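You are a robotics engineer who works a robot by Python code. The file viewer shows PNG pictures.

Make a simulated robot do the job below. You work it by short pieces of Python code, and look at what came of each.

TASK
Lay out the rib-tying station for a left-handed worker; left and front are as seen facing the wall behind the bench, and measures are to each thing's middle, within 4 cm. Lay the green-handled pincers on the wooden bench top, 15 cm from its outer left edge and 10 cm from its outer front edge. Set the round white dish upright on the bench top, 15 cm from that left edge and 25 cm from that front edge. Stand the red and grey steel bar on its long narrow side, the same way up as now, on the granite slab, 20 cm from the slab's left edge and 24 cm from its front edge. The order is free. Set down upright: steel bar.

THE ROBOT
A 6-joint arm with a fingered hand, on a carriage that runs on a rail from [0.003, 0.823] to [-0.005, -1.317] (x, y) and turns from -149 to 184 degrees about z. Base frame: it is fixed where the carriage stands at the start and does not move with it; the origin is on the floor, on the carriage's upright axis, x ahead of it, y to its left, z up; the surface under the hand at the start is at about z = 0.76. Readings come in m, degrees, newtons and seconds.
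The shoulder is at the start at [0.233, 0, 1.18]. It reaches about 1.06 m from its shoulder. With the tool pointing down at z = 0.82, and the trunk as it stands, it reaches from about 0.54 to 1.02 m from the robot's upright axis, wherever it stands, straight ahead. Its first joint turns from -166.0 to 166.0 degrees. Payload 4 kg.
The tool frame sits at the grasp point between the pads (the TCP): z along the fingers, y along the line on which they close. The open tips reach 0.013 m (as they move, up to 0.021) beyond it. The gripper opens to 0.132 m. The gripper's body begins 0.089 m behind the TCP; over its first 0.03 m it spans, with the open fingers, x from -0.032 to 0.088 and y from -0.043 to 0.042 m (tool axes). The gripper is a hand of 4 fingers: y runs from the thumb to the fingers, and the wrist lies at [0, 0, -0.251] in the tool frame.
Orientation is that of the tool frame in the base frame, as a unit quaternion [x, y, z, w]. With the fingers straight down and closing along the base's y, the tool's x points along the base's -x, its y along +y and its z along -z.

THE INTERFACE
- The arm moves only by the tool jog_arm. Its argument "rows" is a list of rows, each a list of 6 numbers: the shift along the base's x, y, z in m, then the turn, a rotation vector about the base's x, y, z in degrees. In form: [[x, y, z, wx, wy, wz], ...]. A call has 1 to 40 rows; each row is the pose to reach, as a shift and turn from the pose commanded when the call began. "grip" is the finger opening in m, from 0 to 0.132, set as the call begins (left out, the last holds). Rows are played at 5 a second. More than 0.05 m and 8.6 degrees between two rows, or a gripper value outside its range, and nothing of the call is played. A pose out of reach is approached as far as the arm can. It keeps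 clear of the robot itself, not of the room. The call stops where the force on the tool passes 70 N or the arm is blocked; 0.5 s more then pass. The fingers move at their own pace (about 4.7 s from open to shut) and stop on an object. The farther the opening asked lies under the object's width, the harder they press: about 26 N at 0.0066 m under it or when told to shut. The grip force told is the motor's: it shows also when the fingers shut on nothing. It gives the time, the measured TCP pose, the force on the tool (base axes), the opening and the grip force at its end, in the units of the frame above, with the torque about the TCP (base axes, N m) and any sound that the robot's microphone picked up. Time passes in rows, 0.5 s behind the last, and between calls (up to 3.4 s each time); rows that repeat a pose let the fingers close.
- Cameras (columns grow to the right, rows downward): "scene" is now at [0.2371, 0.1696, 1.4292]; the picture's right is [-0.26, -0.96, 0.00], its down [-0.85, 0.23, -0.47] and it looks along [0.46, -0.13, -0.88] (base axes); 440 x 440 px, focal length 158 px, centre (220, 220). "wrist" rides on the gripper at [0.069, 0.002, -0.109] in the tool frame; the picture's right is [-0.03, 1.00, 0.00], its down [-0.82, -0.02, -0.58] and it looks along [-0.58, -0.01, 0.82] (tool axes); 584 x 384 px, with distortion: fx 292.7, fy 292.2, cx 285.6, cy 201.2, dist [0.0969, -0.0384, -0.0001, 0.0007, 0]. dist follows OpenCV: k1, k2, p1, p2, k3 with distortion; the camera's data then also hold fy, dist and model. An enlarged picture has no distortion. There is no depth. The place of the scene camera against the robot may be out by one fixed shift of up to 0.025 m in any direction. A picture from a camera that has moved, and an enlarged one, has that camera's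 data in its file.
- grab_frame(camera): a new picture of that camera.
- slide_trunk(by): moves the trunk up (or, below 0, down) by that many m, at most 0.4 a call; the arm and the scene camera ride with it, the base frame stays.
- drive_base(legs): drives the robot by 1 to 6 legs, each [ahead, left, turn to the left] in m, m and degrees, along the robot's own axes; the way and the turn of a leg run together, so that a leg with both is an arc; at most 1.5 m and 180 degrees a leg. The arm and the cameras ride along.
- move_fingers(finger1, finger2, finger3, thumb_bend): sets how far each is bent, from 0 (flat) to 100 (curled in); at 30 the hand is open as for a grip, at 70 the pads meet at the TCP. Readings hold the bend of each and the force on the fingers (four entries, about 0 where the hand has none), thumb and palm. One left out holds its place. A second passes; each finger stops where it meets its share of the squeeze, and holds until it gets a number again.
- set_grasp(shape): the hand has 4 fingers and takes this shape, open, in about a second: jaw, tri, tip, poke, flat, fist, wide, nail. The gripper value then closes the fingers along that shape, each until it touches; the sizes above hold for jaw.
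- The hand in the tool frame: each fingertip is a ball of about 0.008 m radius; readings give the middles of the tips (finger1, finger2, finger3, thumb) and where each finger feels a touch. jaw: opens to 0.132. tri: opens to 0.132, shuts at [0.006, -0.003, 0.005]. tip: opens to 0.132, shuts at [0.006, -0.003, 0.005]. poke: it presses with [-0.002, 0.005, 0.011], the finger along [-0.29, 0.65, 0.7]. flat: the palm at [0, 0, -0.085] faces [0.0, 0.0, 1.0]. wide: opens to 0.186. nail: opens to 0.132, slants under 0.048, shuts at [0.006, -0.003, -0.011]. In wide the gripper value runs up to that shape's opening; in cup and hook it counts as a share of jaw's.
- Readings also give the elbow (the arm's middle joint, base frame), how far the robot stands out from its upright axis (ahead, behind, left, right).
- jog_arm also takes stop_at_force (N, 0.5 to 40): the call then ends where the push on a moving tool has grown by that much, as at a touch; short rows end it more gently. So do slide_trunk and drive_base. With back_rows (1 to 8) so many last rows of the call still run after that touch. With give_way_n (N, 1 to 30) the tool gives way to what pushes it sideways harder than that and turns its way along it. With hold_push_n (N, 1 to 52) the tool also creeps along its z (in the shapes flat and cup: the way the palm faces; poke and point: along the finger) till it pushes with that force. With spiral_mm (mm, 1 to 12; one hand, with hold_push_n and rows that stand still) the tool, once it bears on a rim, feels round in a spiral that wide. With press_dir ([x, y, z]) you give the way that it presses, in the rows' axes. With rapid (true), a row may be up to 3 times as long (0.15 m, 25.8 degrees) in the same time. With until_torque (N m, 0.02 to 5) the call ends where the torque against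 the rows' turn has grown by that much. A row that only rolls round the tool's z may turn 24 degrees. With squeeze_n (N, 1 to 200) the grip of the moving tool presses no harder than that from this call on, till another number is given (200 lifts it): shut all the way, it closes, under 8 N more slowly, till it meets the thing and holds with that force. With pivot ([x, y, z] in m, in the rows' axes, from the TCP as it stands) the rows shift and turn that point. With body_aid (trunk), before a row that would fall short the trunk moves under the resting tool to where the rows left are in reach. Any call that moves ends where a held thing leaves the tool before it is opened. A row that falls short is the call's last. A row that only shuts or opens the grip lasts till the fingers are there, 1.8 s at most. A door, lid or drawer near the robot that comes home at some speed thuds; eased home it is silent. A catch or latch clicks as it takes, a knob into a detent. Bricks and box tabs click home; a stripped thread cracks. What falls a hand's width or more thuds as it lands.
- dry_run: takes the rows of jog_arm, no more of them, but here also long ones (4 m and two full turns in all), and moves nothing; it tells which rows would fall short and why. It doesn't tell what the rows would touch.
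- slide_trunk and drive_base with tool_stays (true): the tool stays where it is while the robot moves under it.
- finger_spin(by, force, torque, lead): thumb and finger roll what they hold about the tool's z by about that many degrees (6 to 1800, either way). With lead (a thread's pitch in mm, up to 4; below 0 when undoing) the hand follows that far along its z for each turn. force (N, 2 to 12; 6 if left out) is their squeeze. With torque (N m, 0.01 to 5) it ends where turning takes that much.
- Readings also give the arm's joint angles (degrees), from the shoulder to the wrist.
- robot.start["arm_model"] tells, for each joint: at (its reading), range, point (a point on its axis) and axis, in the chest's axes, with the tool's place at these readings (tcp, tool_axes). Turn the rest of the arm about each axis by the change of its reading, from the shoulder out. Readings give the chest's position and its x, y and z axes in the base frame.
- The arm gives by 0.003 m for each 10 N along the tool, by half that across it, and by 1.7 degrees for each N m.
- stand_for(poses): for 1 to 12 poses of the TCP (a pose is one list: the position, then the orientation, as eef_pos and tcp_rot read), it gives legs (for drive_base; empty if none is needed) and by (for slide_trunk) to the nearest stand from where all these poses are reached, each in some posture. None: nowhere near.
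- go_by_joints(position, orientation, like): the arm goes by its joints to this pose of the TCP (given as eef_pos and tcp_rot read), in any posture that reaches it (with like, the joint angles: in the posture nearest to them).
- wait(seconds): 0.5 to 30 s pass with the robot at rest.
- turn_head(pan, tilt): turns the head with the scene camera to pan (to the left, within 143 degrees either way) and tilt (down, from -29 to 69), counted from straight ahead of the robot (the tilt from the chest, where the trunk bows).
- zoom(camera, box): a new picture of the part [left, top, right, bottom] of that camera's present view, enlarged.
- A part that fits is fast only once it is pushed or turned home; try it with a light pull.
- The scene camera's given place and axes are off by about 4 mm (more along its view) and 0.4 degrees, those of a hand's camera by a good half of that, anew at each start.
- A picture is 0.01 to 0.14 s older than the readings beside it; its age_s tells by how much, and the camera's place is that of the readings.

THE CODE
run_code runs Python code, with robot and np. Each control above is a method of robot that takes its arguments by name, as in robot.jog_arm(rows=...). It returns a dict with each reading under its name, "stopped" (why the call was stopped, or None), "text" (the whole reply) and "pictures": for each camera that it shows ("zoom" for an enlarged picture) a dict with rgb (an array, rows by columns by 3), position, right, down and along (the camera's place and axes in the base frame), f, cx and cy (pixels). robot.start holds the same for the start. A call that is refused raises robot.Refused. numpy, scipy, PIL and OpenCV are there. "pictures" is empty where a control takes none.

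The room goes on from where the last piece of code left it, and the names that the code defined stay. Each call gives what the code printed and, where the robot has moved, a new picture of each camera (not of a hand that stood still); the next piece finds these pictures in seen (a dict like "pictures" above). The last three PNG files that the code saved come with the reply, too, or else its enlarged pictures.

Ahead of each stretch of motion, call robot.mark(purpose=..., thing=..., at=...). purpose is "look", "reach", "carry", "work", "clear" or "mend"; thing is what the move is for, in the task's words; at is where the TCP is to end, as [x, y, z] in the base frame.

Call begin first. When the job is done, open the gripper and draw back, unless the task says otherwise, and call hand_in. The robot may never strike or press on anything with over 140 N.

Request:
begin()

```text
The code runs in /workdir/runs/start0.
time: 0.0
eef_pos: [0.7213, -0.4392, 1.0567]
tcp_rot: [0.0, 1.0, 0.0, 0.0]
force: [0.0, 0.5, 1.0]
moment: [-0.02, -0.02, -0.02]
grip_width: 0.1318
grip_force: 0.0
shape: jaw
bend: [30.0, 30.0, 30.0, 30.0]
finger forces: [0.0, 0.0, 0.0, 0.0, 0.0, 0.0]
fingertips: [[0.0179, 0.0738, 0.005], [-0.0184, 0.0739, 0.0048], [-0.0182, -0.0742, 0.0051], [0.0176, -0.0735, 0.0055]]
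joint angles: [42.0, 42.1, 0.0, 78.9, 0.0, 58.9, -132.0]
elbow: [0.4645, -0.2101, 1.4655]
trunk travel left (down, up): [-0.495, 0.133]
robot x, y, heading: [0.0003, -0.0001, 0.2]
stands out: [0.782, 0.3, 1.054, 1.547]
chest position: [0.2332, 0.0009, 1.1796]
chest axes: [[1.0, 0.0, 0.0], [0.0, 1.0, 0.0], [0.0, 0.0, 1.0]]
head pan, tilt: [-15.3, 61.7]
at 0 s; pictures: scene, wrist
```

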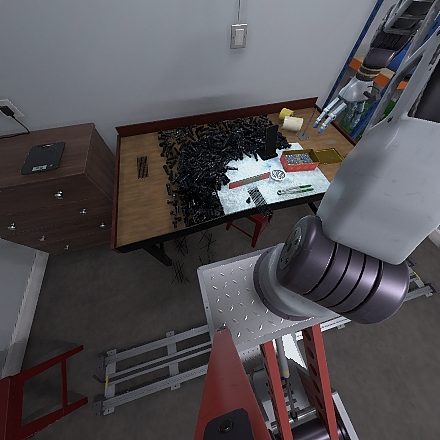

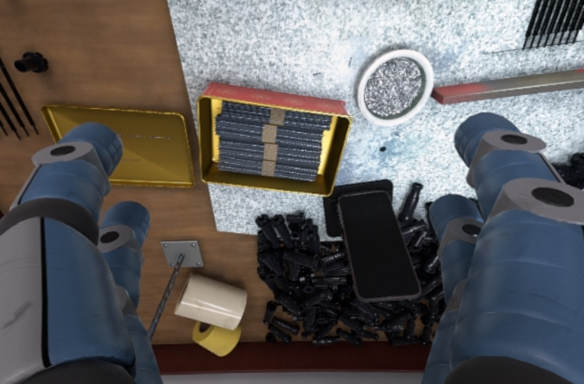

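```python
from PIL import Image
import cv2
print(robot.start.keys())
for k,v in robot.start['pictures'].items():
    print(k,{a:(b if a!='rgb' else b.shape) for a,b in v.items()})
print(robot.start['arm_model'])
z1=robot.zoom(camera='scene',box=[100,60,360,320])
print(z1['text'])
print({a:(b if a!='rgb' else b.shape) for a,b in z1['pictures']['zoom'].items()})
z2=robot.zoom(camera='scene',box=[210,120,330,240])
z3=robot.zoom(camera='scene',box=[95,115,235,255])
```

```text
dict_keys(['stopped', 'text', 'time', 'eef_pos', 'tcp_rot', 'force', 'moment', 'grip_width', 'grip_force', 'shape', 'bend', 'finger forces', 'fingertips', 'joint angles', 'elbow', 'trunk travel left (down, up)', 'robot x, y, heading', 'stands out', 'chest position', 'chest axes', 'head pan, tilt', 'pictures', 'arm_model'])
scene {'position': array([0.2371, 0.1696, 1.4292]), 'right': array([-0.2638, -0.9646,  0.    ]), 'down': array([-0.8492,  0.2322, -0.4742]), 'along': array([ 0.4575, -0.1251, -0.8804]), 'f': 158.4, 'cx': 220.0, 'cy': 220.0, 'age_s': 0.069, 'rgb': (440, 440, 3)}
wrist {'position': array([ 0.6514, -0.4371,  1.1665]), 'right': array([2.550e-02, 9.997e-01, 2.000e-04]), 'down': array([ 0.8162, -0.021 ,  0.5775]), 'along': array([ 0.5773, -0.0146, -0.8164]), 'f': 292.7, 'cx': 285.6, 'cy': 201.2, 'fy': 292.2, 'dist': array([ 0.0969, -0.0384, -0.0001,  0.0007,  0.    ]), 'model': 'radial', 'age_s': 0.085, 'rgb': (384, 584, 3)}
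{'at': [42.04, 42.14, 0.0, 78.91, -0.01, 58.95, -132.04], 'range': [[-164.0, 164.0], [-84.0, 118.0], [0.0, 0.0], [2.0, 147.0], [-164.0, 164.0], [-115.0, 115.0], [-172.0, 172.0]], 'point': [[0.0, 0.0, -0.1625], [0.0, 0.0, 0.0], [0.0634, -0.0571, 0.0943], [0.2333, -0.2104, 0.2875], [0.3252, -0.2932, 0.2598], [0.4879, -0.4399, 0.1279], [0.4879, -0.4399, 0.0579]], 'axis': [[0.0, 0.0, -1.0], [0.6696, 0.7427, 0.0], [0.0, 0.0, 0.0], [0.6696, 0.7427, 0.0], [0.6363, -0.5737, -0.5158], [0.6696, 0.7428, -0.0001], [0.0, -0.0001, -1.0]], 'slides': [False, False, False, False, False, False, False], 'tcp': [0.4879, -0.4399, -0.1234], 'tool_axes': [[-1.0, -0.0001, 0.0], [-0.0001, 1.0, -0.0001], [0.0, -0.0001, -1.0]]}
1.69 times; it has an f, cx and cy of its own
{'position': array([0.2371, 0.1696, 1.4292]), 'right': array([-0.2638, -0.9646,  0.    ]), 'down': array([-0.8492,  0.2322, -0.4742]), 'along': array([ 0.4575, -0.1251, -0.8804]), 'f': 268.0, 'cx': 203.1, 'cy': 270.8, 'age_s': 0.069, 'rgb': (440, 440, 3)}
at 0 s; pictures: 002_zoom.png, 003_zoom.png, 004_zoom.png
```

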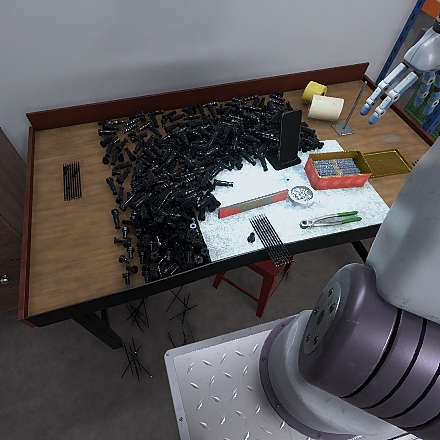

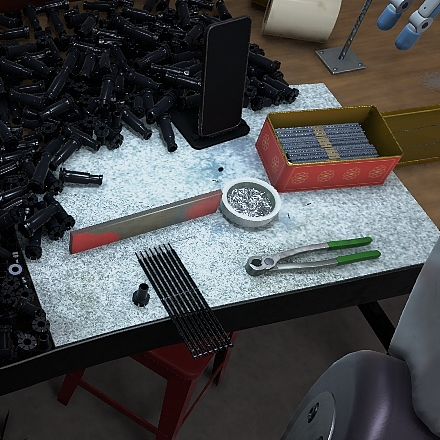

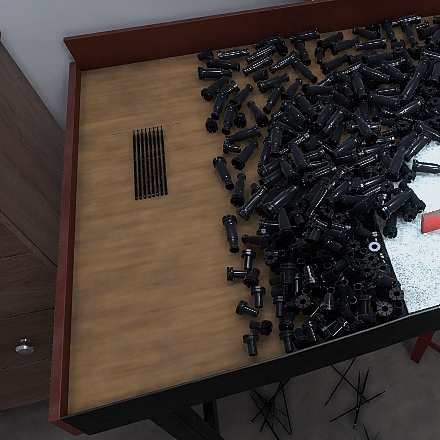

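```python
from scipy.spatial.transform import Rotation as Rot
from PIL import ImageDraw
def ray(p,u,v):
    if 'dist' in p:
        K=np.array([[p['f'],0,p['cx']],[0,p['fy'],p['cy']],[0,0,1]])
        x,y=cv2.undistortPoints(np.array([[[u,v]]],float),K,np.array(p['dist']))[0,0]
    else:
        x=(u-p['cx'])/p['f'];y=(v-p['cy'])/p['f']
    d=np.array(p['right'])*x+np.array(p['down'])*y+np.array(p['along'])
    return d/np.linalg.norm(d)
def hit(p,u,v,z):
    d=ray(p,u,v);o=np.array(p['position']);return o+d*(z-o[2])/d[2]
def proj(p,P):
    P=np.array(P,float);d=P-np.array(p['position'])
    zz=d@np.array(p['along']);x=d@np.array(p['right'])/zz;y=d@np.array(p['down'])/zz
    fy=p.get('fy',p['f'])
    if 'dist' in p:
        k1,k2,p1,p2,k3=p['dist'];r2=x*x+y*y;s=1+k1*r2+k2*r2*r2
        bad=r2>1.9
        x,y=x*s+2*p1*x*y+p2*(r2+2*x*x),y*s+p1*(r2+2*y*y)+2*p2*x*y
        x=np.where(bad,1e3,x)
    x=np.where(zz<=0,1e3,x)
    return np.stack([x*p['f']+p['cx'],y*fy+p['cy']],-1)
def tri(obs):
    A=np.zeros((3,3));b=np.zeros(3)
    for p,u,v in obs:
        d=ray(p,u,v);M=np.eye(3)-np.outer(d,d);A+=M;b+=M@np.array(p['position'])
    X=np.linalg.solve(A,b)
    return X,[np.linalg.norm(np.cross(ray(p,u,v),X-np.array(p['position']))).round(4) for p,u,v in obs]
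def ortho(ps,xr,yr,z,res,name,step=0.05):
    xs=np.arange(xr[1],xr[0],-res);ys=np.arange(yr[1],yr[0],-res)
    X,Y=np.meshgrid(xs,ys,indexing='ij');P=np.stack([X,Y,np.full_like(X,z)],-1)
    out=np.zeros(X.shape+(3,),np.uint8)
    for p in ps:
        uv=proj(p,P).astype(np.float32);h,w=p['rgb'].shape[:2]
        m=(uv[...,0]>=1)&(uv[...,0]<w-1)&(uv[...,1]>=1)&(uv[...,1]<h-1)
        im=cv2.remap(np.ascontiguousarray(p['rgb']),uv[...,0]-.5,uv[...,1]-.5,cv2.INTER_CUBIC)
        out[m]=im[m]
    I=Image.fromarray(out);D=ImageDraw.Draw(I,'RGBA')
    for x in np.arange(np.ceil(xr[0]/step)*step,xr[1],step):
        r=(xr[1]-x)/res;D.line([(0,r),(I.width,r)],fill=(0,255,255,70));D.text((0,r),'%.2f'%x,fill=(255,255,0,255))
    for y in np.arange(np.ceil(yr[0]/step)*step,yr[1],step):
        c=(yr[1]-y)/res;D.line([(c,0),(c,I.height)],fill=(0,255,255,70));D.text((c,0),'%.2f'%y,fill=(255,255,0,255))
    I.save(name);return out
def Z(cam,box): return robot.zoom(camera=cam,box=[int(b) for b in box])['pictures']['zoom']
S0=robot.start['pictures']['scene'];W0=robot.start['pictures']['wrist']
tiles0=[Z('scene',[u,v,u+74,v+74]) for u in range(100,360,68) for v in (85,150,200)]
ortho([S0]+tiles0,(0.3,1.25),(-0.75,0.75),0.76,0.0012,'o.png',0.1)
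```

```text
at 0 s; pictures: o.png
```

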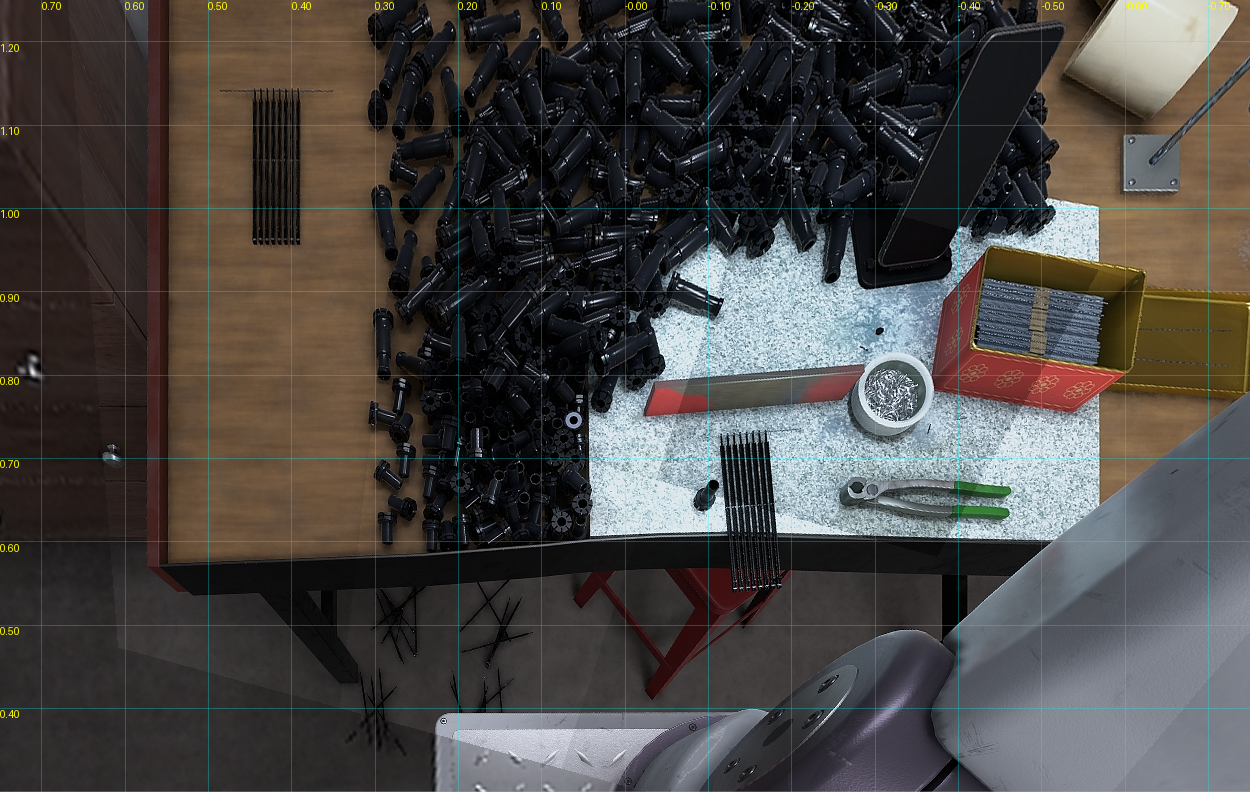

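```python
wt0=[Z('wrist',[u,v,u+146,v+96]) for u in (140,270,400,438) for v in (0,85,170)]
ortho([W0]+wt0,(0.55,1.15),(-0.75,0.1),0.76,0.0007,'ow.png',0.05)
ortho([S0]+tiles0,(0.55,1.15),(-0.75,0.1),0.76,0.0007,'os.png',0.05)
print({a:(b if a!='rgb' else b.shape) for a,b in wt0[0].items()})
```

```text
{'position': array([ 0.6514, -0.4371,  1.1665]), 'right': array([2.550e-02, 9.997e-01, 2.000e-04]), 'down': array([ 0.8162, -0.021 ,  0.5775]), 'along': array([ 0.5773, -0.0146, -0.8164]), 'f': 1204.6, 'cx': 582.2, 'cy': 801.3, 'age_s': 0.085, 'rgb': (385, 584, 3)}
at 0 s; pictures: ow.png, os.png
```

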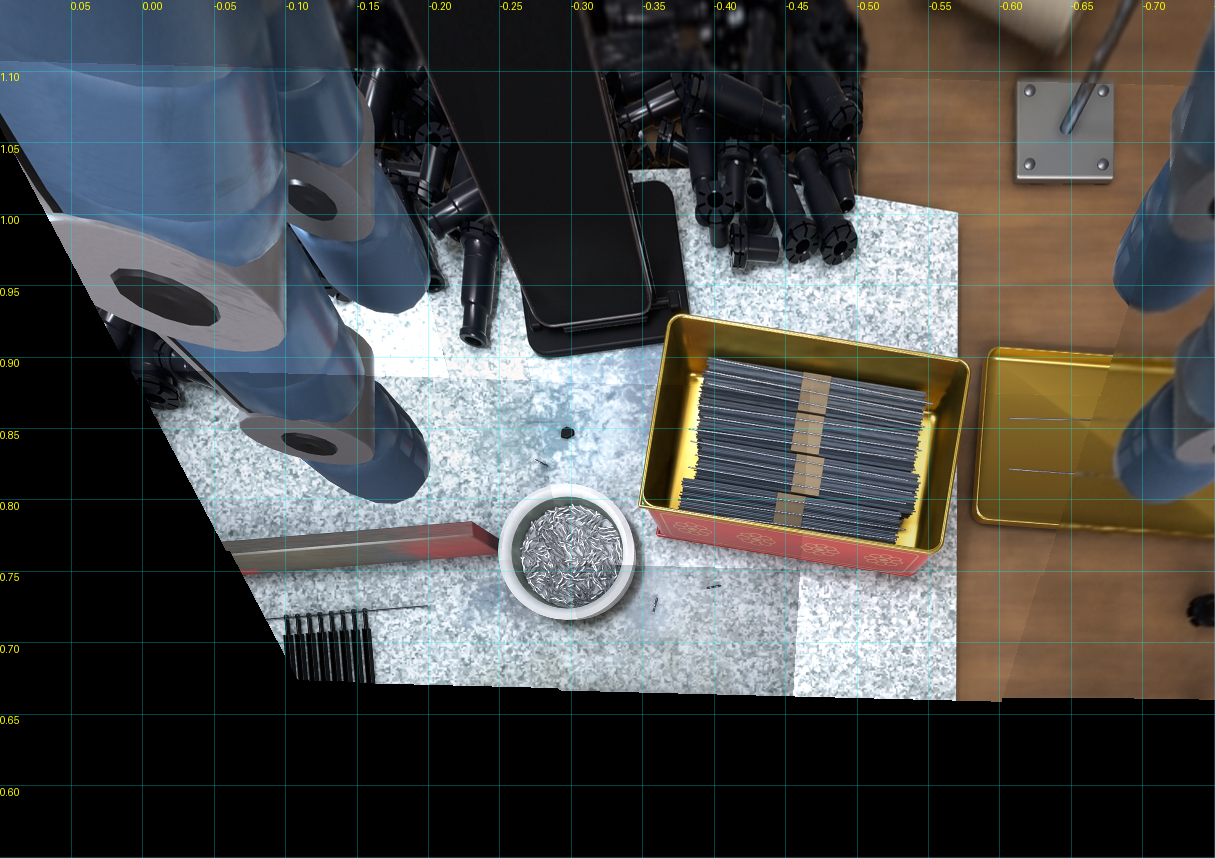

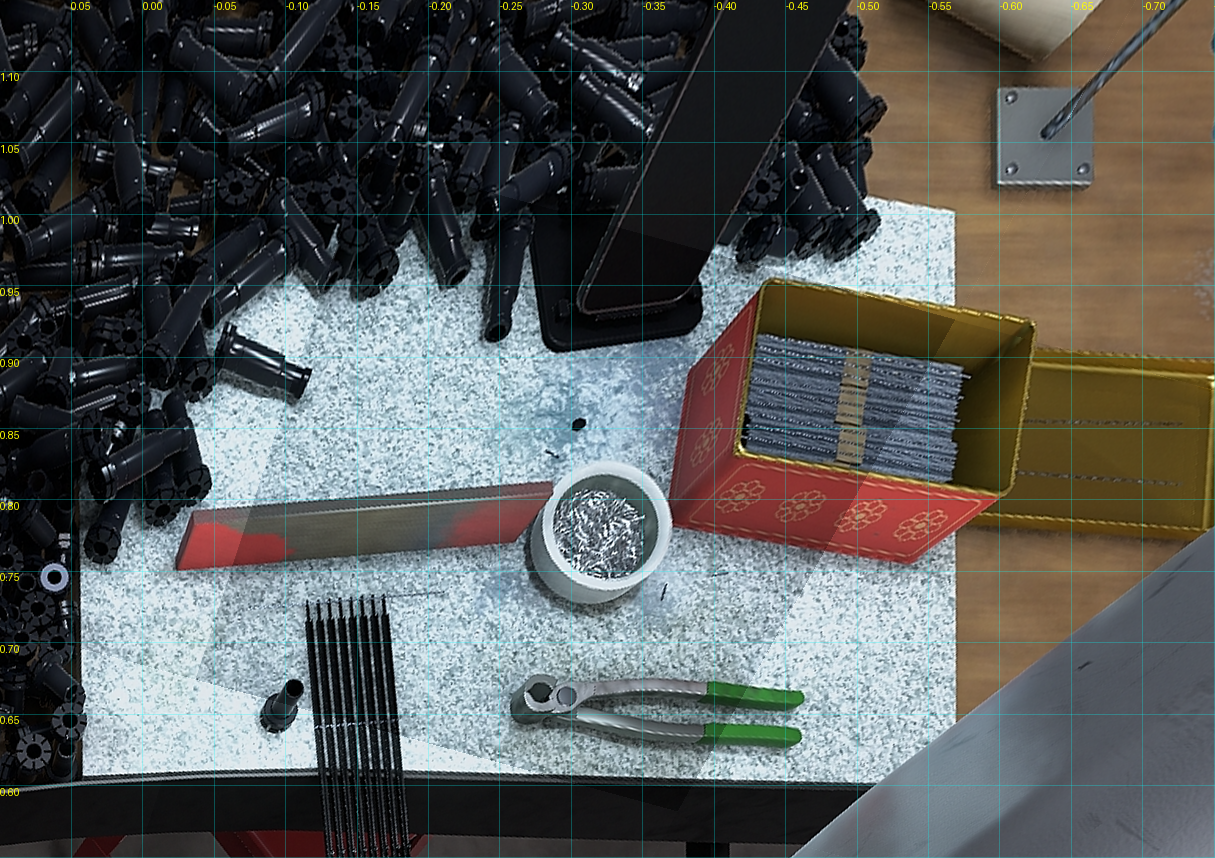

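```python
def o2w(c,r,xr=(0.55,1.15),yr=(-0.75,0.1),res=0.0007,z=0.76): return np.array([xr[1]-r*res,yr[1]-c*res,z])
cor={'dot':((567,433),(579,424)),'w1':((541,462),(552,454)),'w2':((655,604),(664,591)),'w3':((714,586),(722,574)),'slabBR':((958,213),(955,210)),
's1':((1029,91),(1011,97)),'s2':((1029,164),(1012,169)),'s3':((1102,164),(1083,169)),'b1':((672,316),(767,282)),'b2':((642,502),(735,452)),'b3':((969,362),(1035,321)),'b4':((940,551),(1012,491)),'dish':((566,551),(607,526)),'ribtip':((364,611),(384,597))}
for k,(a,b) in cor.items():
    ua=proj(W0,o2w(*a));ub=proj(S0,o2w(*b))
    X,e=tri([(W0,*ua),(S0,*ub)]);print(k,X.round(4),e)
zh=Z('scene',[300,80,374,154])
R0=Rot.from_quat(robot.start['tcp_rot']);tips=R0.apply(robot.start['fingertips'])+robot.start['eef_pos']
I=Image.fromarray(zh['rgb']).resize((880,880),Image.LANCZOS);D=ImageDraw.Draw(I)
for t in tips:
    u,v=proj(zh,t)*2;r=0.008*zh['f']/((t-zh['position'])@zh['along'])*2;D.ellipse([u-r,v-r,u+r,v+r],outline='red');print(u,v)
I.save('h.png')
zp=Z('scene',[266,160,320,214]);Image.fromarray(zp['rgb']).resize((1100,1100),Image.LANCZOS).save('p.png')
zd=Z('wrist',[340,30,500,135]);Image.fromarray(zd['rgb']).resize((1168,768),Image.LANCZOS).save('d.png')
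```

```text
dot [ 0.844  -0.2992  0.7685] [np.float64(0.0011), np.float64(0.0011)]
w1 [ 0.8243 -0.2812  0.7676] [np.float64(0.0009), np.float64(0.0009)]
w2 [ 0.7277 -0.3589  0.7682] [np.float64(0.0024), np.float64(0.0024)]
w3 [ 0.7401 -0.3994  0.7677] [np.float64(0.0022), np.float64(0.0022)]
slabBR [ 1.0051 -0.5716  0.7568] [np.float64(0.0011), np.float64(0.0011)]
s1 [ 1.1048 -0.6283  0.7424] [np.float64(0.0003), np.float64(0.0003)]
s2 [ 1.0516 -0.628   0.743 ] [np.float64(0.0002), np.float64(0.0002)]
s3 [ 1.0555 -0.6834  0.7393] [np.float64(0.0005), np.float64(0.0005)]
b1 [ 0.8864 -0.3806  0.8221] [np.float64(0.0001), np.float64(0.0001)]
b2 [ 0.7781 -0.3618  0.8205] [np.float64(0.0014), np.float64(0.0014)]
b3 [ 0.8653 -0.5583  0.8157] [np.float64(0.0022), np.float64(0.0022)]
b4 [ 0.75   -0.5375  0.8224] [np.float64(0.0036), np.float64(0.0036)]
dish [ 0.758  -0.3049  0.7873] [np.float64(0.0014), np.float64(0.0014)]
ribtip [ 0.7213 -0.1626  0.7726] [np.float64(0.0014), np.float64(0.0014)]
256.8591562959738 615.9384006722037
196.36437042527098 550.8136944285411
578.7226158033601 483.9003348214326
643.9041056895868 545.4665466634556
at 0 s; pictures: h.png, p.png, d.png
```

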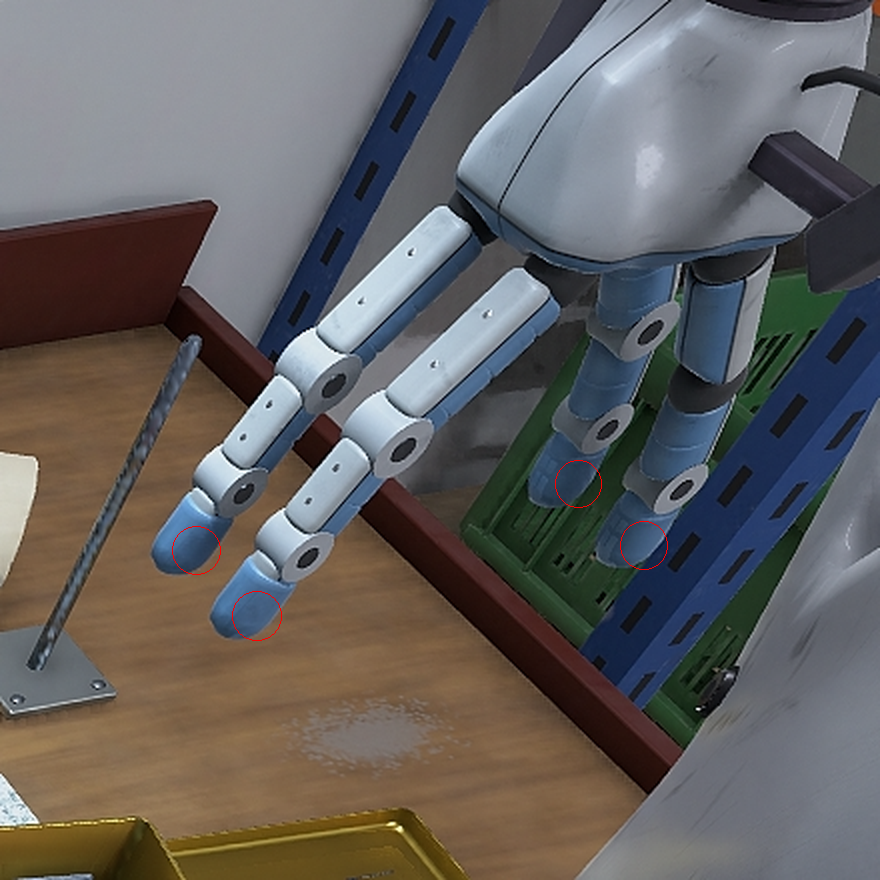

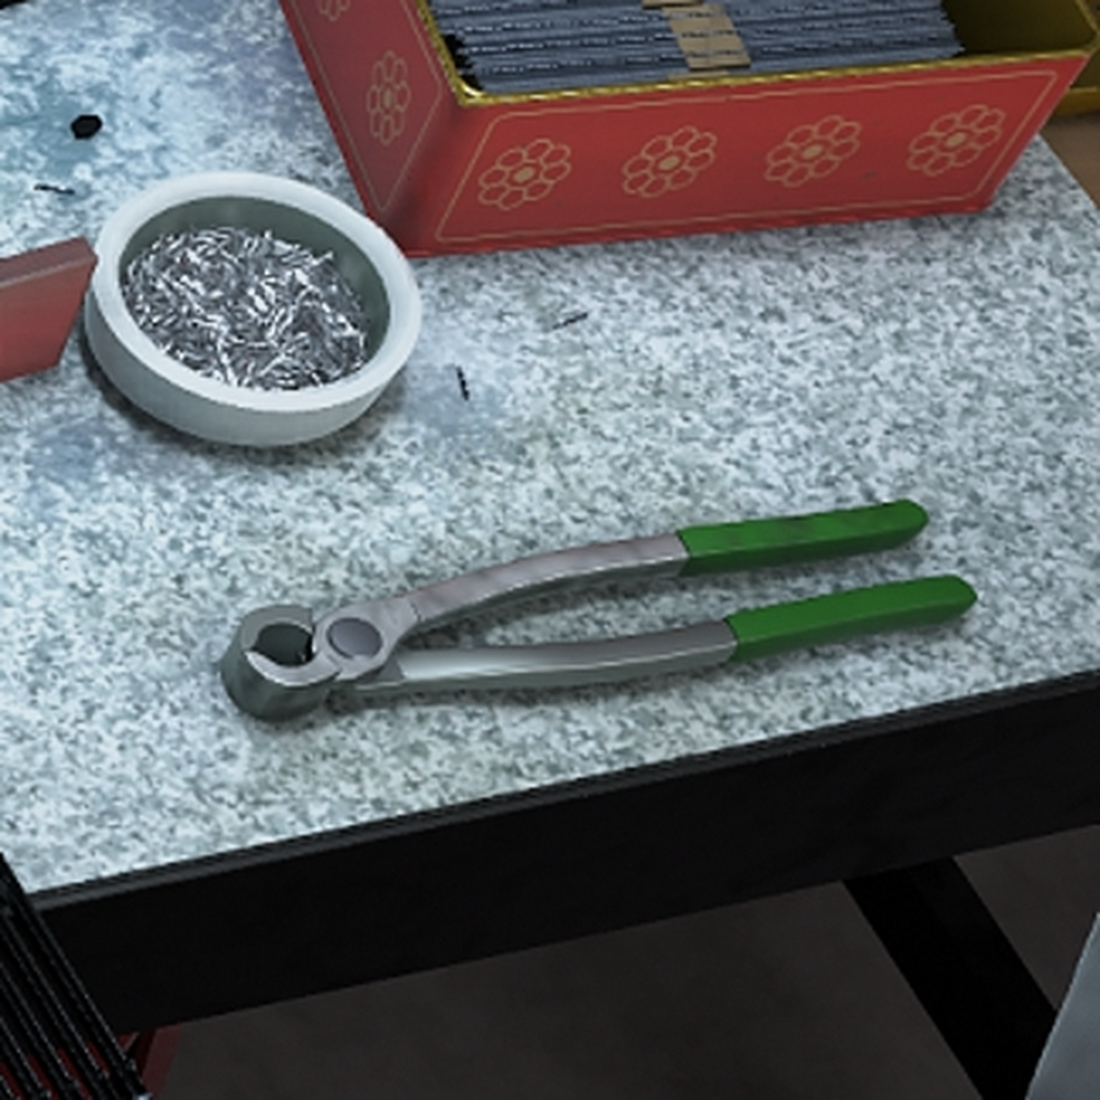

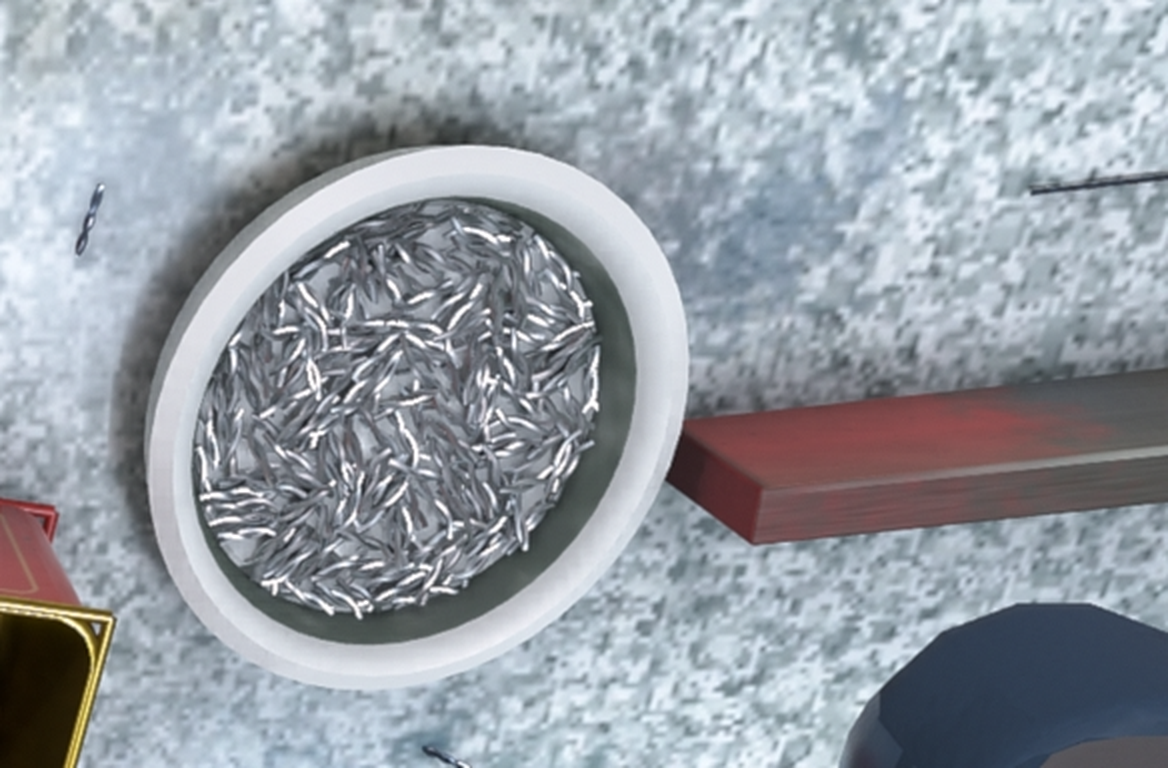

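```python
from scipy.optimize import least_squares
def raw_ortho(ps,xr,yr,z,res): return ortho(ps,xr,yr,z,res,'/tmp/_t.jpg')
def match(psA,psB,xr,yr,z,res=0.0007,w=22,s=22,thr=0.6,stepp=25):
    A=cv2.cvtColor(raw_ortho(psA,xr,yr,z,res),cv2.COLOR_RGB2GRAY).astype(np.float32);B=cv2.cvtColor(raw_ortho(psB,xr,yr,z,res),cv2.COLOR_RGB2GRAY).astype(np.float32)
    hp=lambda I: cv2.GaussianBlur(I,(0,0),1.3)-cv2.GaussianBlur(I,(0,0),6)
    a,b=hp(A),hp(B);out=[]
    for r in range(w+s,A.shape[0]-w-s,stepp):
        for c in range(w+s,A.shape[1]-w-s,stepp):
            if np.percentile(A[r-w:r+w+1,c-w:c+w+1],2)<80: continue
            T=a[r-w:r+w+1,c-w:c+w+1]
            if T.std()<2: continue
            M=cv2.matchTemplate(b[r-w-s:r+w+s+1,c-w-s:c+w+s+1],T,cv2.TM_CCOEFF_NORMED)
            _,m,_,(i,j)=cv2.minMaxLoc(M)
            if m>thr and 0<i<2*s and 0<j<2*s:
                M2=M.copy();M2[max(0,j-5):j+6,max(0,i-5):i+6]=0
                if M2.max()>0.7*m: continue
                di=(M[j,i-1]-M[j,i+1])/2/(M[j,i-1]-2*m+M[j,i+1]);dj=(M[j-1,i]-M[j+1,i])/2/(M[j-1,i]-2*m+M[j+1,i])
                out.append((proj(psA[-1],o2w(c,r,xr,yr,res,z)),proj(psB[-1],o2w(c+i-s+di,r+j-s+dj,xr,yr,res,z)),m))
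    return out
mm=match([W0]+wt0,[S0]+tiles0,(0.6,1.05),(-0.62,0.05),0.763,thr=0.5)
print(len(mm))
PP=np.array([tri([(wt0[-1],*a),(tiles0[-1],*b)])[0] for a,b,m in mm]);print(PP[::6].round(4))
def adj(p,dx,dr):
    q=dict(p);R=Rot.from_rotvec(dr);q['position']=np.array(p['position'])+dx
    for k in('right','down','along'): q[k]=R.apply(p[k])
    return q
tipobs=np.array([[236,613],[177,549],[553,483],[620,544]])/2
def res(v):
    s=adj(tiles0[-1],v[:3],v[3:6]);w=adj(wt0[-1],v[6:9],v[9:12]);r=[]
    for a,b,m in mm: r+=list((hit(w,*a,v[12])-hit(s,*b,v[12]))[:2]/0.0005)
    h=adj(zh,v[:3],v[3:6]);r+=list(((proj(h,tips)-tipobs)/2).ravel())
    r+=list(v[:3]/0.012)+list(v[3:6]/0.006)+list(v[6:9]/0.002)+list(v[9:12]/0.0035)+[(v[12]-0.76)/0.005]
    return np.array(r)
f=least_squares(res,np.r_[np.zeros(12),0.76],loss='soft_l1');print(f.x.round(4),np.abs(f.fun[:2*len(mm)]).mean(),f.fun[-21:].round(1))
cal=f.x
Sc=[adj(p,cal[:3],cal[3:6]) for p in [S0]+tiles0]
ortho(Sc,(0.55,1.0),(-0.6,0.1),cal[12],0.0006,'os.png',0.05)
za=Z('scene',[100,215,150,265]);Image.fromarray(za['rgb']).resize((880,880),Image.LANCZOS).point(lambda v:255*(v/255)**0.6).save('a.png')
zb=Z('scene',[200,190,250,240]);Image.fromarray(zb['rgb']).resize((880,880),Image.LANCZOS).point(lambda v:255*(v/255)**0.6).save('b.png')
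```

```text
123
[[ 1.008  -0.5602  0.7567]
 [ 0.9541 -0.5418  0.7583]
 [ 0.878  -0.2793  0.7665]
 [ 0.8602 -0.245   0.7672]
 [ 0.8427 -0.2279  0.7678]
 [ 0.8241 -0.0742  0.7699]
 [ 0.8265 -0.3137  0.7665]
 [ 0.7566 -0.2107  0.7689]
 [ 0.7587 -0.4518  0.7654]
 [ 0.7394 -0.2279  0.7689]
 [ 0.7411 -0.4344  0.7659]
 [ 0.7417 -0.5384  0.7649]
 [ 0.723  -0.3653  0.7676]
 [ 0.7238 -0.4689  0.7662]
 [ 0.7048 -0.1938  0.7697]
 [ 0.7058 -0.348   0.7678]
 [ 0.7063 -0.4515  0.7667]
 [ 0.6877 -0.1938  0.7698]
 [ 0.6883 -0.3136  0.7685]
 [ 0.6889 -0.4168  0.7674]
 [ 0.6894 -0.5202  0.7669]]
[-9.800e-03  4.100e-03  2.400e-03 -2.400e-03 -3.300e-03 -2.400e-03
  7.000e-04  6.000e-04 -3.400e-03  0.000e+00  1.700e-03  9.000e-04
  7.683e-01] 0.18873674502580268 [ 0.2 -0.1  0.1  0.   0.1  0.2 -0.7 -0.  -0.8  0.3  0.2 -0.4 -0.6 -0.4
  0.3  0.3 -1.7  0.   0.5  0.2  1.7]
at 0 s; pictures: os.png, a.png, b.png
```

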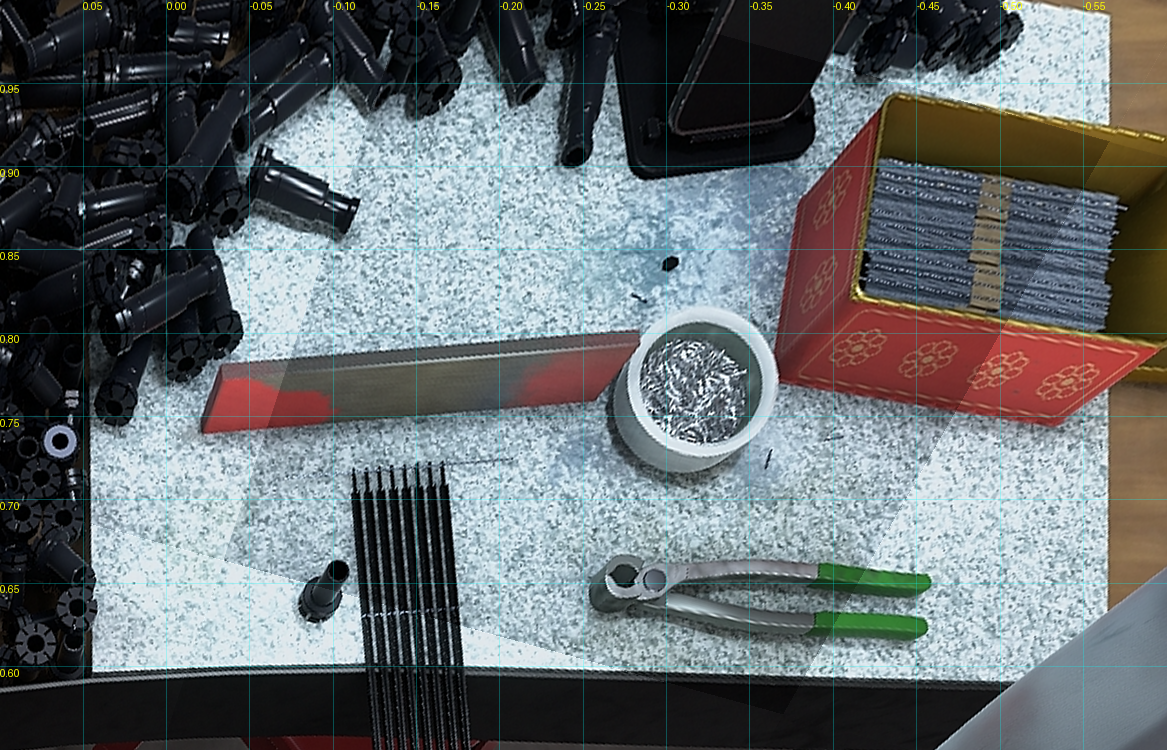

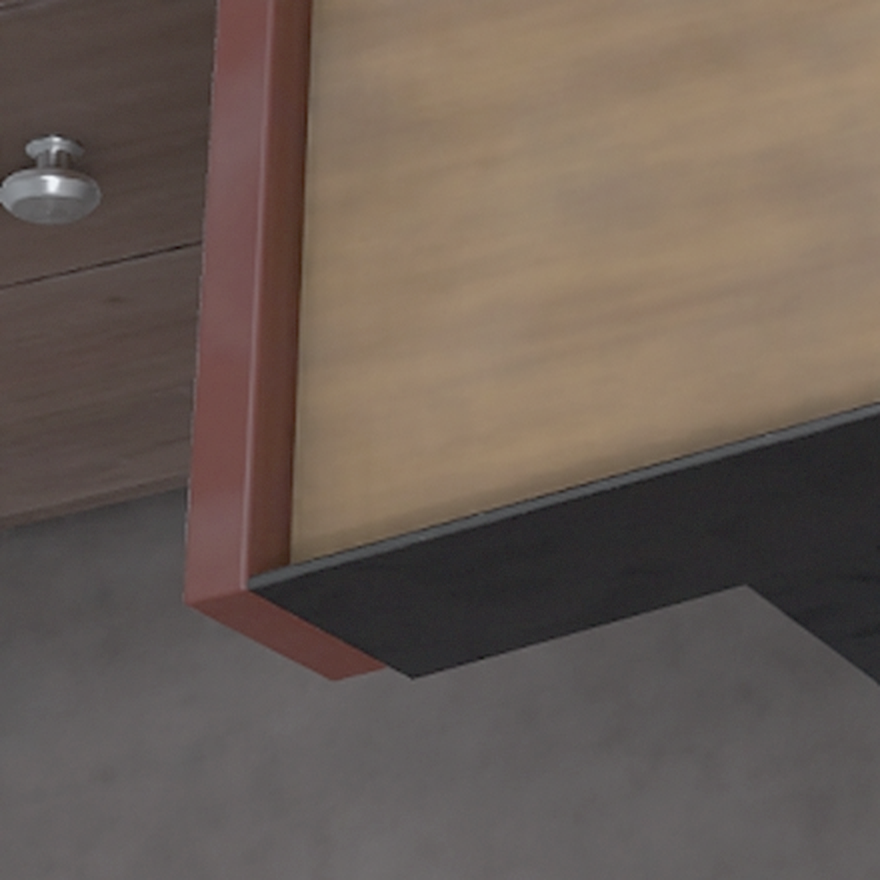

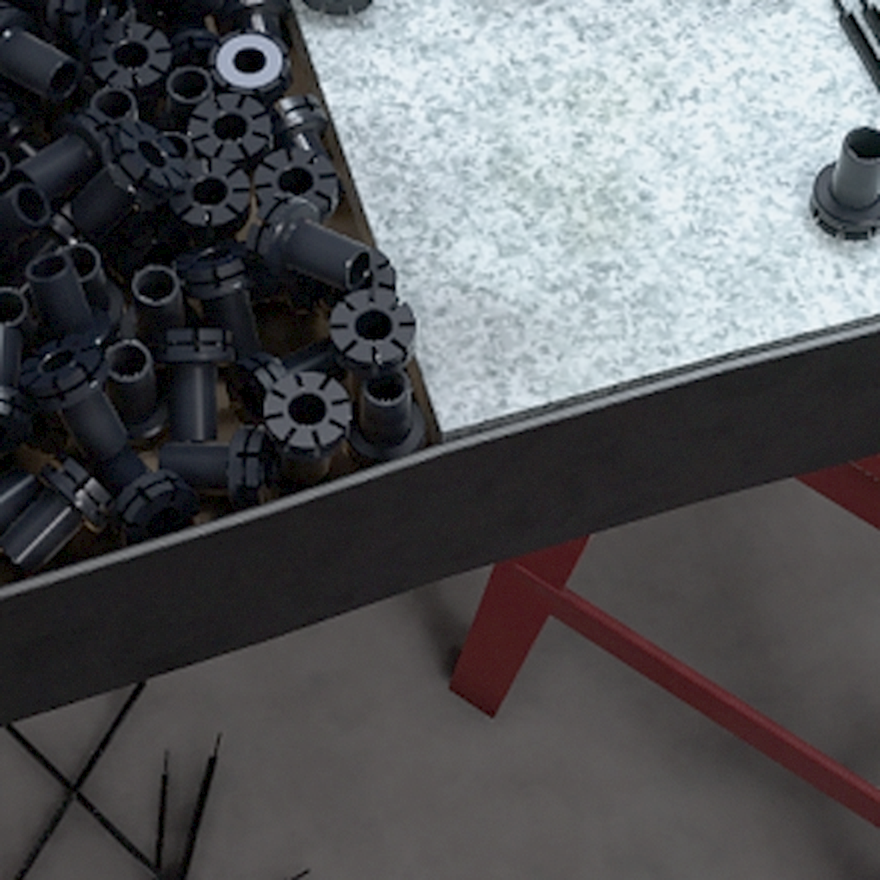

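```python
Rdown=Rot.from_quat([0,1,0,0])
cmd={'p':np.array(robot.start['eef_pos']),'yaw':0.0}
last=robot.start
def plan(pts,yaw=None,vmax=0.04,wmax=7.5,rad=0.05,nmin=3,yspan=(0,1),p0=None,y0=None):
    p0=cmd['p'] if p0 is None else np.array(p0);y0=cmd['yaw'] if y0 is None else y0
    P=[p0]+[np.array(p,float) for p in pts];C=[P[0]]
    for i in range(1,len(P)-1):
        a,b,c=P[i-1],P[i],P[i+1];la,lc=np.linalg.norm(a-b),np.linalg.norm(c-b)
        A=b+(a-b)/la*min(rad,la*0.5);B=b+(c-b)/lc*min(rad,lc*0.5)
        C+=[(1-t)**2*A+2*t*(1-t)*b+t*t*B for t in np.linspace(0,1,15)]
    C=np.array(C+[P[-1]]);s=np.r_[0,np.cumsum(np.linalg.norm(np.diff(C,axis=0),axis=1))];L=s[-1]
    dy=0 if yaw is None else yaw-y0
    n=max(nmin,int(np.ceil(max(L/vmax,abs(dy)/wmax/(yspan[1]-yspan[0]))/0.75)))
    t=(np.arange(n)+.5)/n;v=np.minimum(1,np.minimum(t,1-t)/0.25);u=np.cumsum(v)/v.sum()
    rows=[[*(np.array([np.interp(k*L,s,C[:,j]) for j in range(3)])-p0),0,0,dy*np.clip((k-yspan[0])/(yspan[1]-yspan[0]),0,1)] for k in u]
    return [[round(float(x),5) for x in r] for r in rows]
def show(r):
    print({k:r.get(k) for k in('stopped','time','eef_pos','tcp_rot','force','moment','grip_width','grip_force','finger forces','fingertips','joint angles')})
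    ex=[l for l in r['text'].split('\n') if any(w in l.lower() for w in('sound','touch','stop','short','hear'))]
    if ex: print(ex)
def go(pts,yaw=None,vmax=0.04,wmax=7.5,rad=0.05,nmin=3,yspan=(0,1),**kw):
    global last
    rows=plan(pts,yaw,vmax,wmax,rad,nmin,yspan)
    r=robot.jog_arm(rows=rows,**kw);last=r
    if r['stopped']:
        cmd['p']=np.array(r['eef_pos']);cmd['yaw']=np.degrees((Rot.from_quat(r['tcp_rot'])*Rdown.inv()).as_rotvec()[2])
    else:
        cmd['p']=np.array(pts[-1],float);cmd['yaw']=cmd['yaw'] if yaw is None else yaw
    show(r);return r
zac=adj(za,cal[:3],cal[3:6])
for n_,uv in {'outer corner':(186,600),'inner':(247,585),'front':(878,410),'left far':(217,2)}.items(): print(n_,hit(zac,uv[0]/2,uv[1]/2,0.767).round(4))
for z in (0.74,0.745,0.75): print(z,hit(zac,312/2,1,z).round(4),hit(zac,277/2,1,0.767).round(4))
p0=cmd['p']
for tgt in [(0.636,-0.345,0.785),(0.67,0.42,0.76),(0.82,0.42,0.76),(0.82,0.42,0.90),(0.84,-0.16,0.79)]:
    print(tgt,robot.dry_run(rows=[[*(np.array([0.636,-0.345,0.88])-p0),0,0,-90],[*(np.array(tgt)-p0),0,0,-90]])['text'])
```

```text
outer corner [0.5629 0.5727 0.767 ]
inner [0.5629 0.5584 0.767 ]
front [0.5688 0.4052 0.767 ]
left far [0.7401 0.5733 0.767 ]
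0.74 [0.7537 0.5633 0.74  ] [0.7357 0.5573 0.767 ]
0.745 [0.7499 0.5604 0.745 ] [0.7357 0.5573 0.767 ]
0.75 [0.746  0.5576 0.75  ] [0.7357 0.5573 0.767 ]
(0.636, -0.345, 0.785) every row is in reach
fingertips at the last pose, as now bent (base frame): [[0.709, -0.328, 0.78], [0.709, -0.364, 0.78], [0.561, -0.364, 0.78], [0.561, -0.328, 0.78]]
(0.67, 0.42, 0.76) every row is in reach
fingertips at the last pose, as now bent (base frame): [[0.743, 0.437, 0.755], [0.743, 0.401, 0.755], [0.595, 0.401, 0.755], [0.595, 0.437, 0.755]]
(0.82, 0.42, 0.76) every row is in reach
fingertips at the last pose, as now bent (base frame): [[0.893, 0.437, 0.755], [0.893, 0.401, 0.755], [0.745, 0.401, 0.755], [0.745, 0.437, 0.755]]
(0.82, 0.42, 0.9) every row is in reach
fingertips at the last pose, as now bent (base frame): [[0.893, 0.437, 0.895], [0.893, 0.401, 0.895], [0.745, 0.401, 0.895], [0.745, 0.437, 0.895]]
(0.84, -0.16, 0.79) every row is in reach
fingertips at the last pose, as now bent (base frame): [[0.913, -0.143, 0.785], [0.913, -0.179, 0.785], [0.765, -0.179, 0.785], [0.765, -0.143, 0.785]]
at 0 s; pictures: scene, wrist
```

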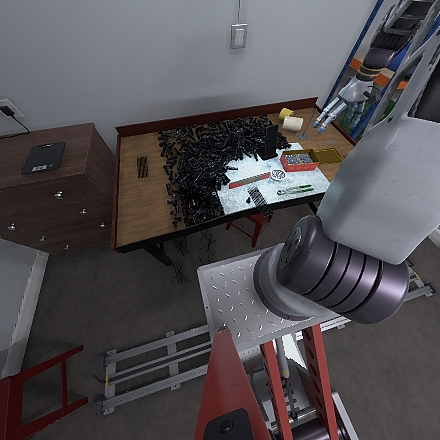

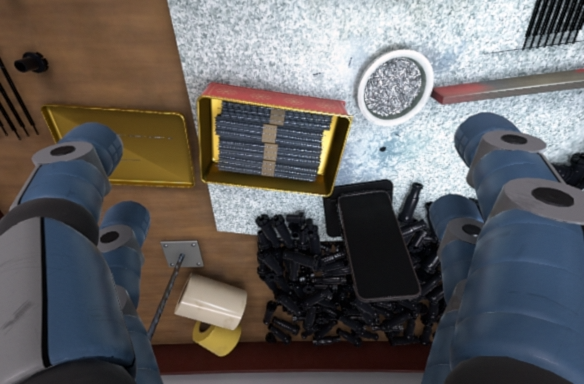

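```python
robot.mark(purpose='reach',thing='green-handled pincers',at=[0.636,-0.343,0.788])
r=go([(0.636,-0.343,0.86)],yaw=-90,grip=0.066)
W1=r['pictures'].get('wrist')
wt1=[Z('wrist',[u,v,u+195,v+128]) for u in (100,200,290) for v in (0,120,240)]
W1=robot.grab_frame(camera='wrist')['pictures']['wrist']
ortho([W1]+wt1,(0.53,0.83),(-0.6,-0.2),0.776,0.0004,'ow.png',0.02)
```

```text
{'stopped': None, 'time': 3.6, 'eef_pos': [0.636, -0.3453, 0.8594], 'tcp_rot': [0.706, 0.708, -0.002, -0.001], 'force': [-0.4, -0.3, -0.1], 'moment': [0.01, 0.03, -0.01], 'grip_width': 0.0657, 'grip_force': 0.1, 'finger forces': [0.0, 0.0, 0.0, 0.0, 0.0, 0.0], 'fingertips': [[0.0183, 0.041, 0.0045], [-0.0175, 0.0409, 0.0055], [-0.0177, -0.0415, 0.0047], [0.0183, -0.041, 0.005]], 'joint angles': [40.4, 47.4, 0.0, 108.4, -0.4, 24.3, -40.1]}
at 4 s; pictures: scene, wrist, ow.png
```

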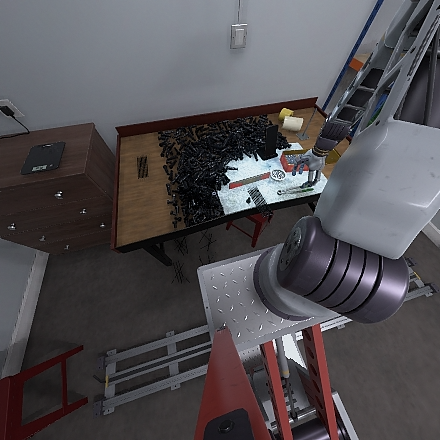

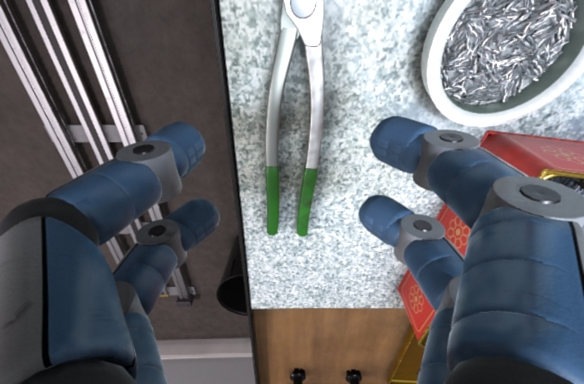

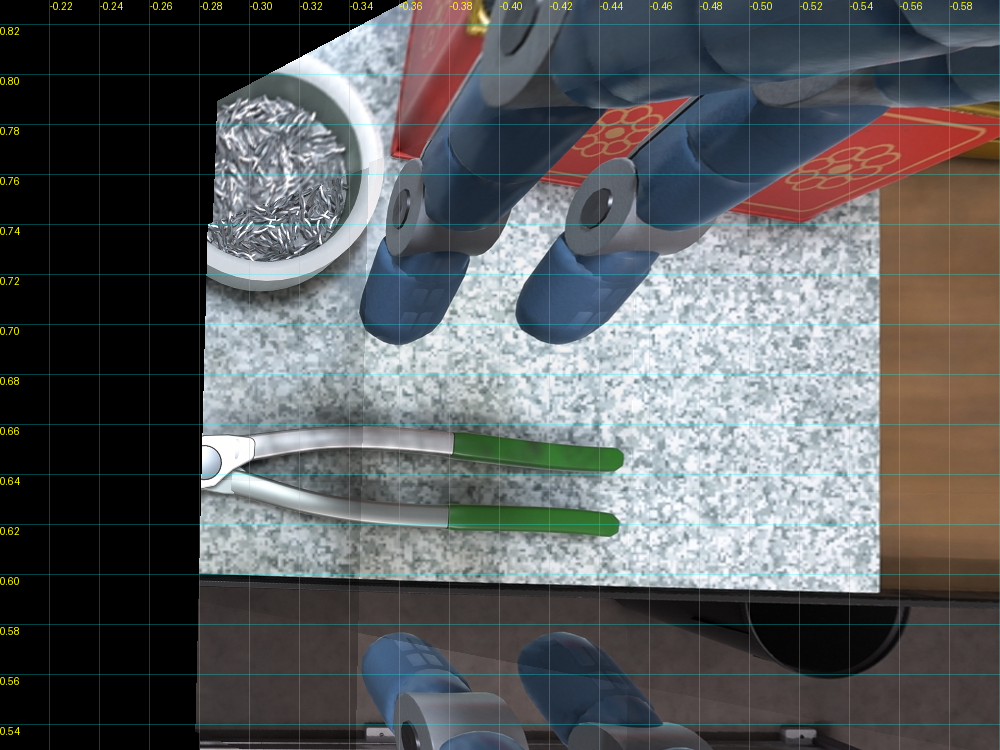

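```python
g=robot.grab_frame(camera='wrist');print(g['text']);print(W1['position'],W1['along'])
mm2=match([W0]+wt0,[W1]+wt1,(0.6,0.85),(-0.62,-0.25),0.766,thr=0.55,stepp=15);print(len(mm2))
PP=np.array([tri([(wt0[-1],*a),(wt1[-1],*b)])[0] for a,b,m in mm2]);print(PP[::5].round(4))
mm3=match([W1]+wt1,[S0]+tiles0,(0.55,0.85),(-0.62,-0.25),0.766,thr=0.5,stepp=18);print(len(mm3))
RA=Rdown;RB=Rot.from_euler('z',-90,degrees=True)*Rdown
def wadj(p,v,R): return adj(p,R.apply(v[6:9]),R.apply(v[9:12]))
def res(v):
    s=adj(tiles0[-1],v[:3],v[3:6]);w=wadj(wt0[-1],v,RA);w1=wadj(wt1[-1],v,RB);r=[]
    for a,b,m in mm: r+=list((hit(w,*a,v[12])-hit(s,*b,v[12]))[:2]/0.0007)
    for a,b,m in mm2: r+=list((hit(w,*a,v[12])-hit(w1,*b,v[12]))[:2]/0.002)
    for a,b,m in mm3: r+=list((hit(w1,*a,v[12])-hit(s,*b,v[12]))[:2]/0.002)
    h=adj(zh,v[:3],v[3:6]);r+=list(((proj(h,tips)-tipobs)/2).ravel())
    r+=list(v[:3]/0.012)+list(v[3:6]/0.006)+list(v[6:9]/0.002)+list(v[9:12]/0.0035)+[(v[12]-0.76)/0.005]
    return np.array(r)
f=least_squares(res,np.r_[np.zeros(12),0.76],loss='soft_l1');cal=f.x;print(cal.round(4),np.abs(f.fun).mean())
sc=lambda p:adj(p,cal[:3],cal[3:6])
wc=lambda p:wadj(p,cal,RB)
for n_,a,b in [('g far',(454,436),(679,533)),('g near',(450,507),(727,621)),('tip far',(620,457),(920,508)),('tip near',(616,523),(969,586)),('rivet',(207,462),(353,637))]:
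    ua=proj(W1,o2w(*a,(0.53,0.83),(-0.6,-0.2),0.0004,0.776))
    print(n_,tri([(wc(W1),*ua),(sc(zp),b[0]/2.5,b[1]/2.5)]))
print('head',hit(sc(zp),240/2.5,645/2.5,0.787),hit(sc(zp),223/2.5,685/2.5,cal[12]))
```

```text
taken
[ 0.6369 -0.2743  0.9684] [-0.0179 -0.5787 -0.8154]
71
[[ 0.7466 -0.5012  0.7653]
 [ 0.7465 -0.5539  0.7652]
 [ 0.7361 -0.5434  0.7652]
 [ 0.7255 -0.5118  0.7653]
 [ 0.7256 -0.5644  0.7652]
 [ 0.715  -0.5223  0.7653]
 [ 0.7044 -0.4697  0.7655]
 [ 0.7045 -0.5223  0.7653]
 [ 0.6936 -0.3019  0.7669]
 [ 0.6939 -0.3961  0.7657]
 [ 0.694  -0.5013  0.7653]
 [ 0.694  -0.5539  0.7653]
 [ 0.6834 -0.4276  0.7653]
 [ 0.6835 -0.5013  0.7654]
 [ 0.6835 -0.5539  0.7653]]
99
[-1.720e-02  1.320e-02  8.300e-03 -2.000e-03 -3.600e-03 -2.200e-03
 -1.000e-03 -1.000e-03  2.700e-03 -1.000e-04  9.000e-04 -7.000e-04
  7.619e-01] 0.1042018607308251
g far (array([ 0.65451281, -0.38212223,  0.77380284]), [np.float64(0.0001), np.float64(0.0001)])
g near (array([ 0.62612552, -0.38183245,  0.77123232]), [np.float64(0.0), np.float64(0.0)])
tip far (array([ 0.64631854, -0.45001542,  0.77195169]), [np.float64(0.0002), np.float64(0.0002)])
tip near (array([ 0.61968566, -0.44908982,  0.77118502]), [np.float64(0.0001), np.float64(0.0001)])
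rivet (array([ 0.64459621, -0.28306489,  0.77461227]), [np.float64(0.0007), np.float64(0.0007)])
head [ 0.64242907 -0.24502403  0.787     ] [ 0.64774953 -0.25146329  0.76194297]
at 4 s; pictures: none, as the robot has not moved
```

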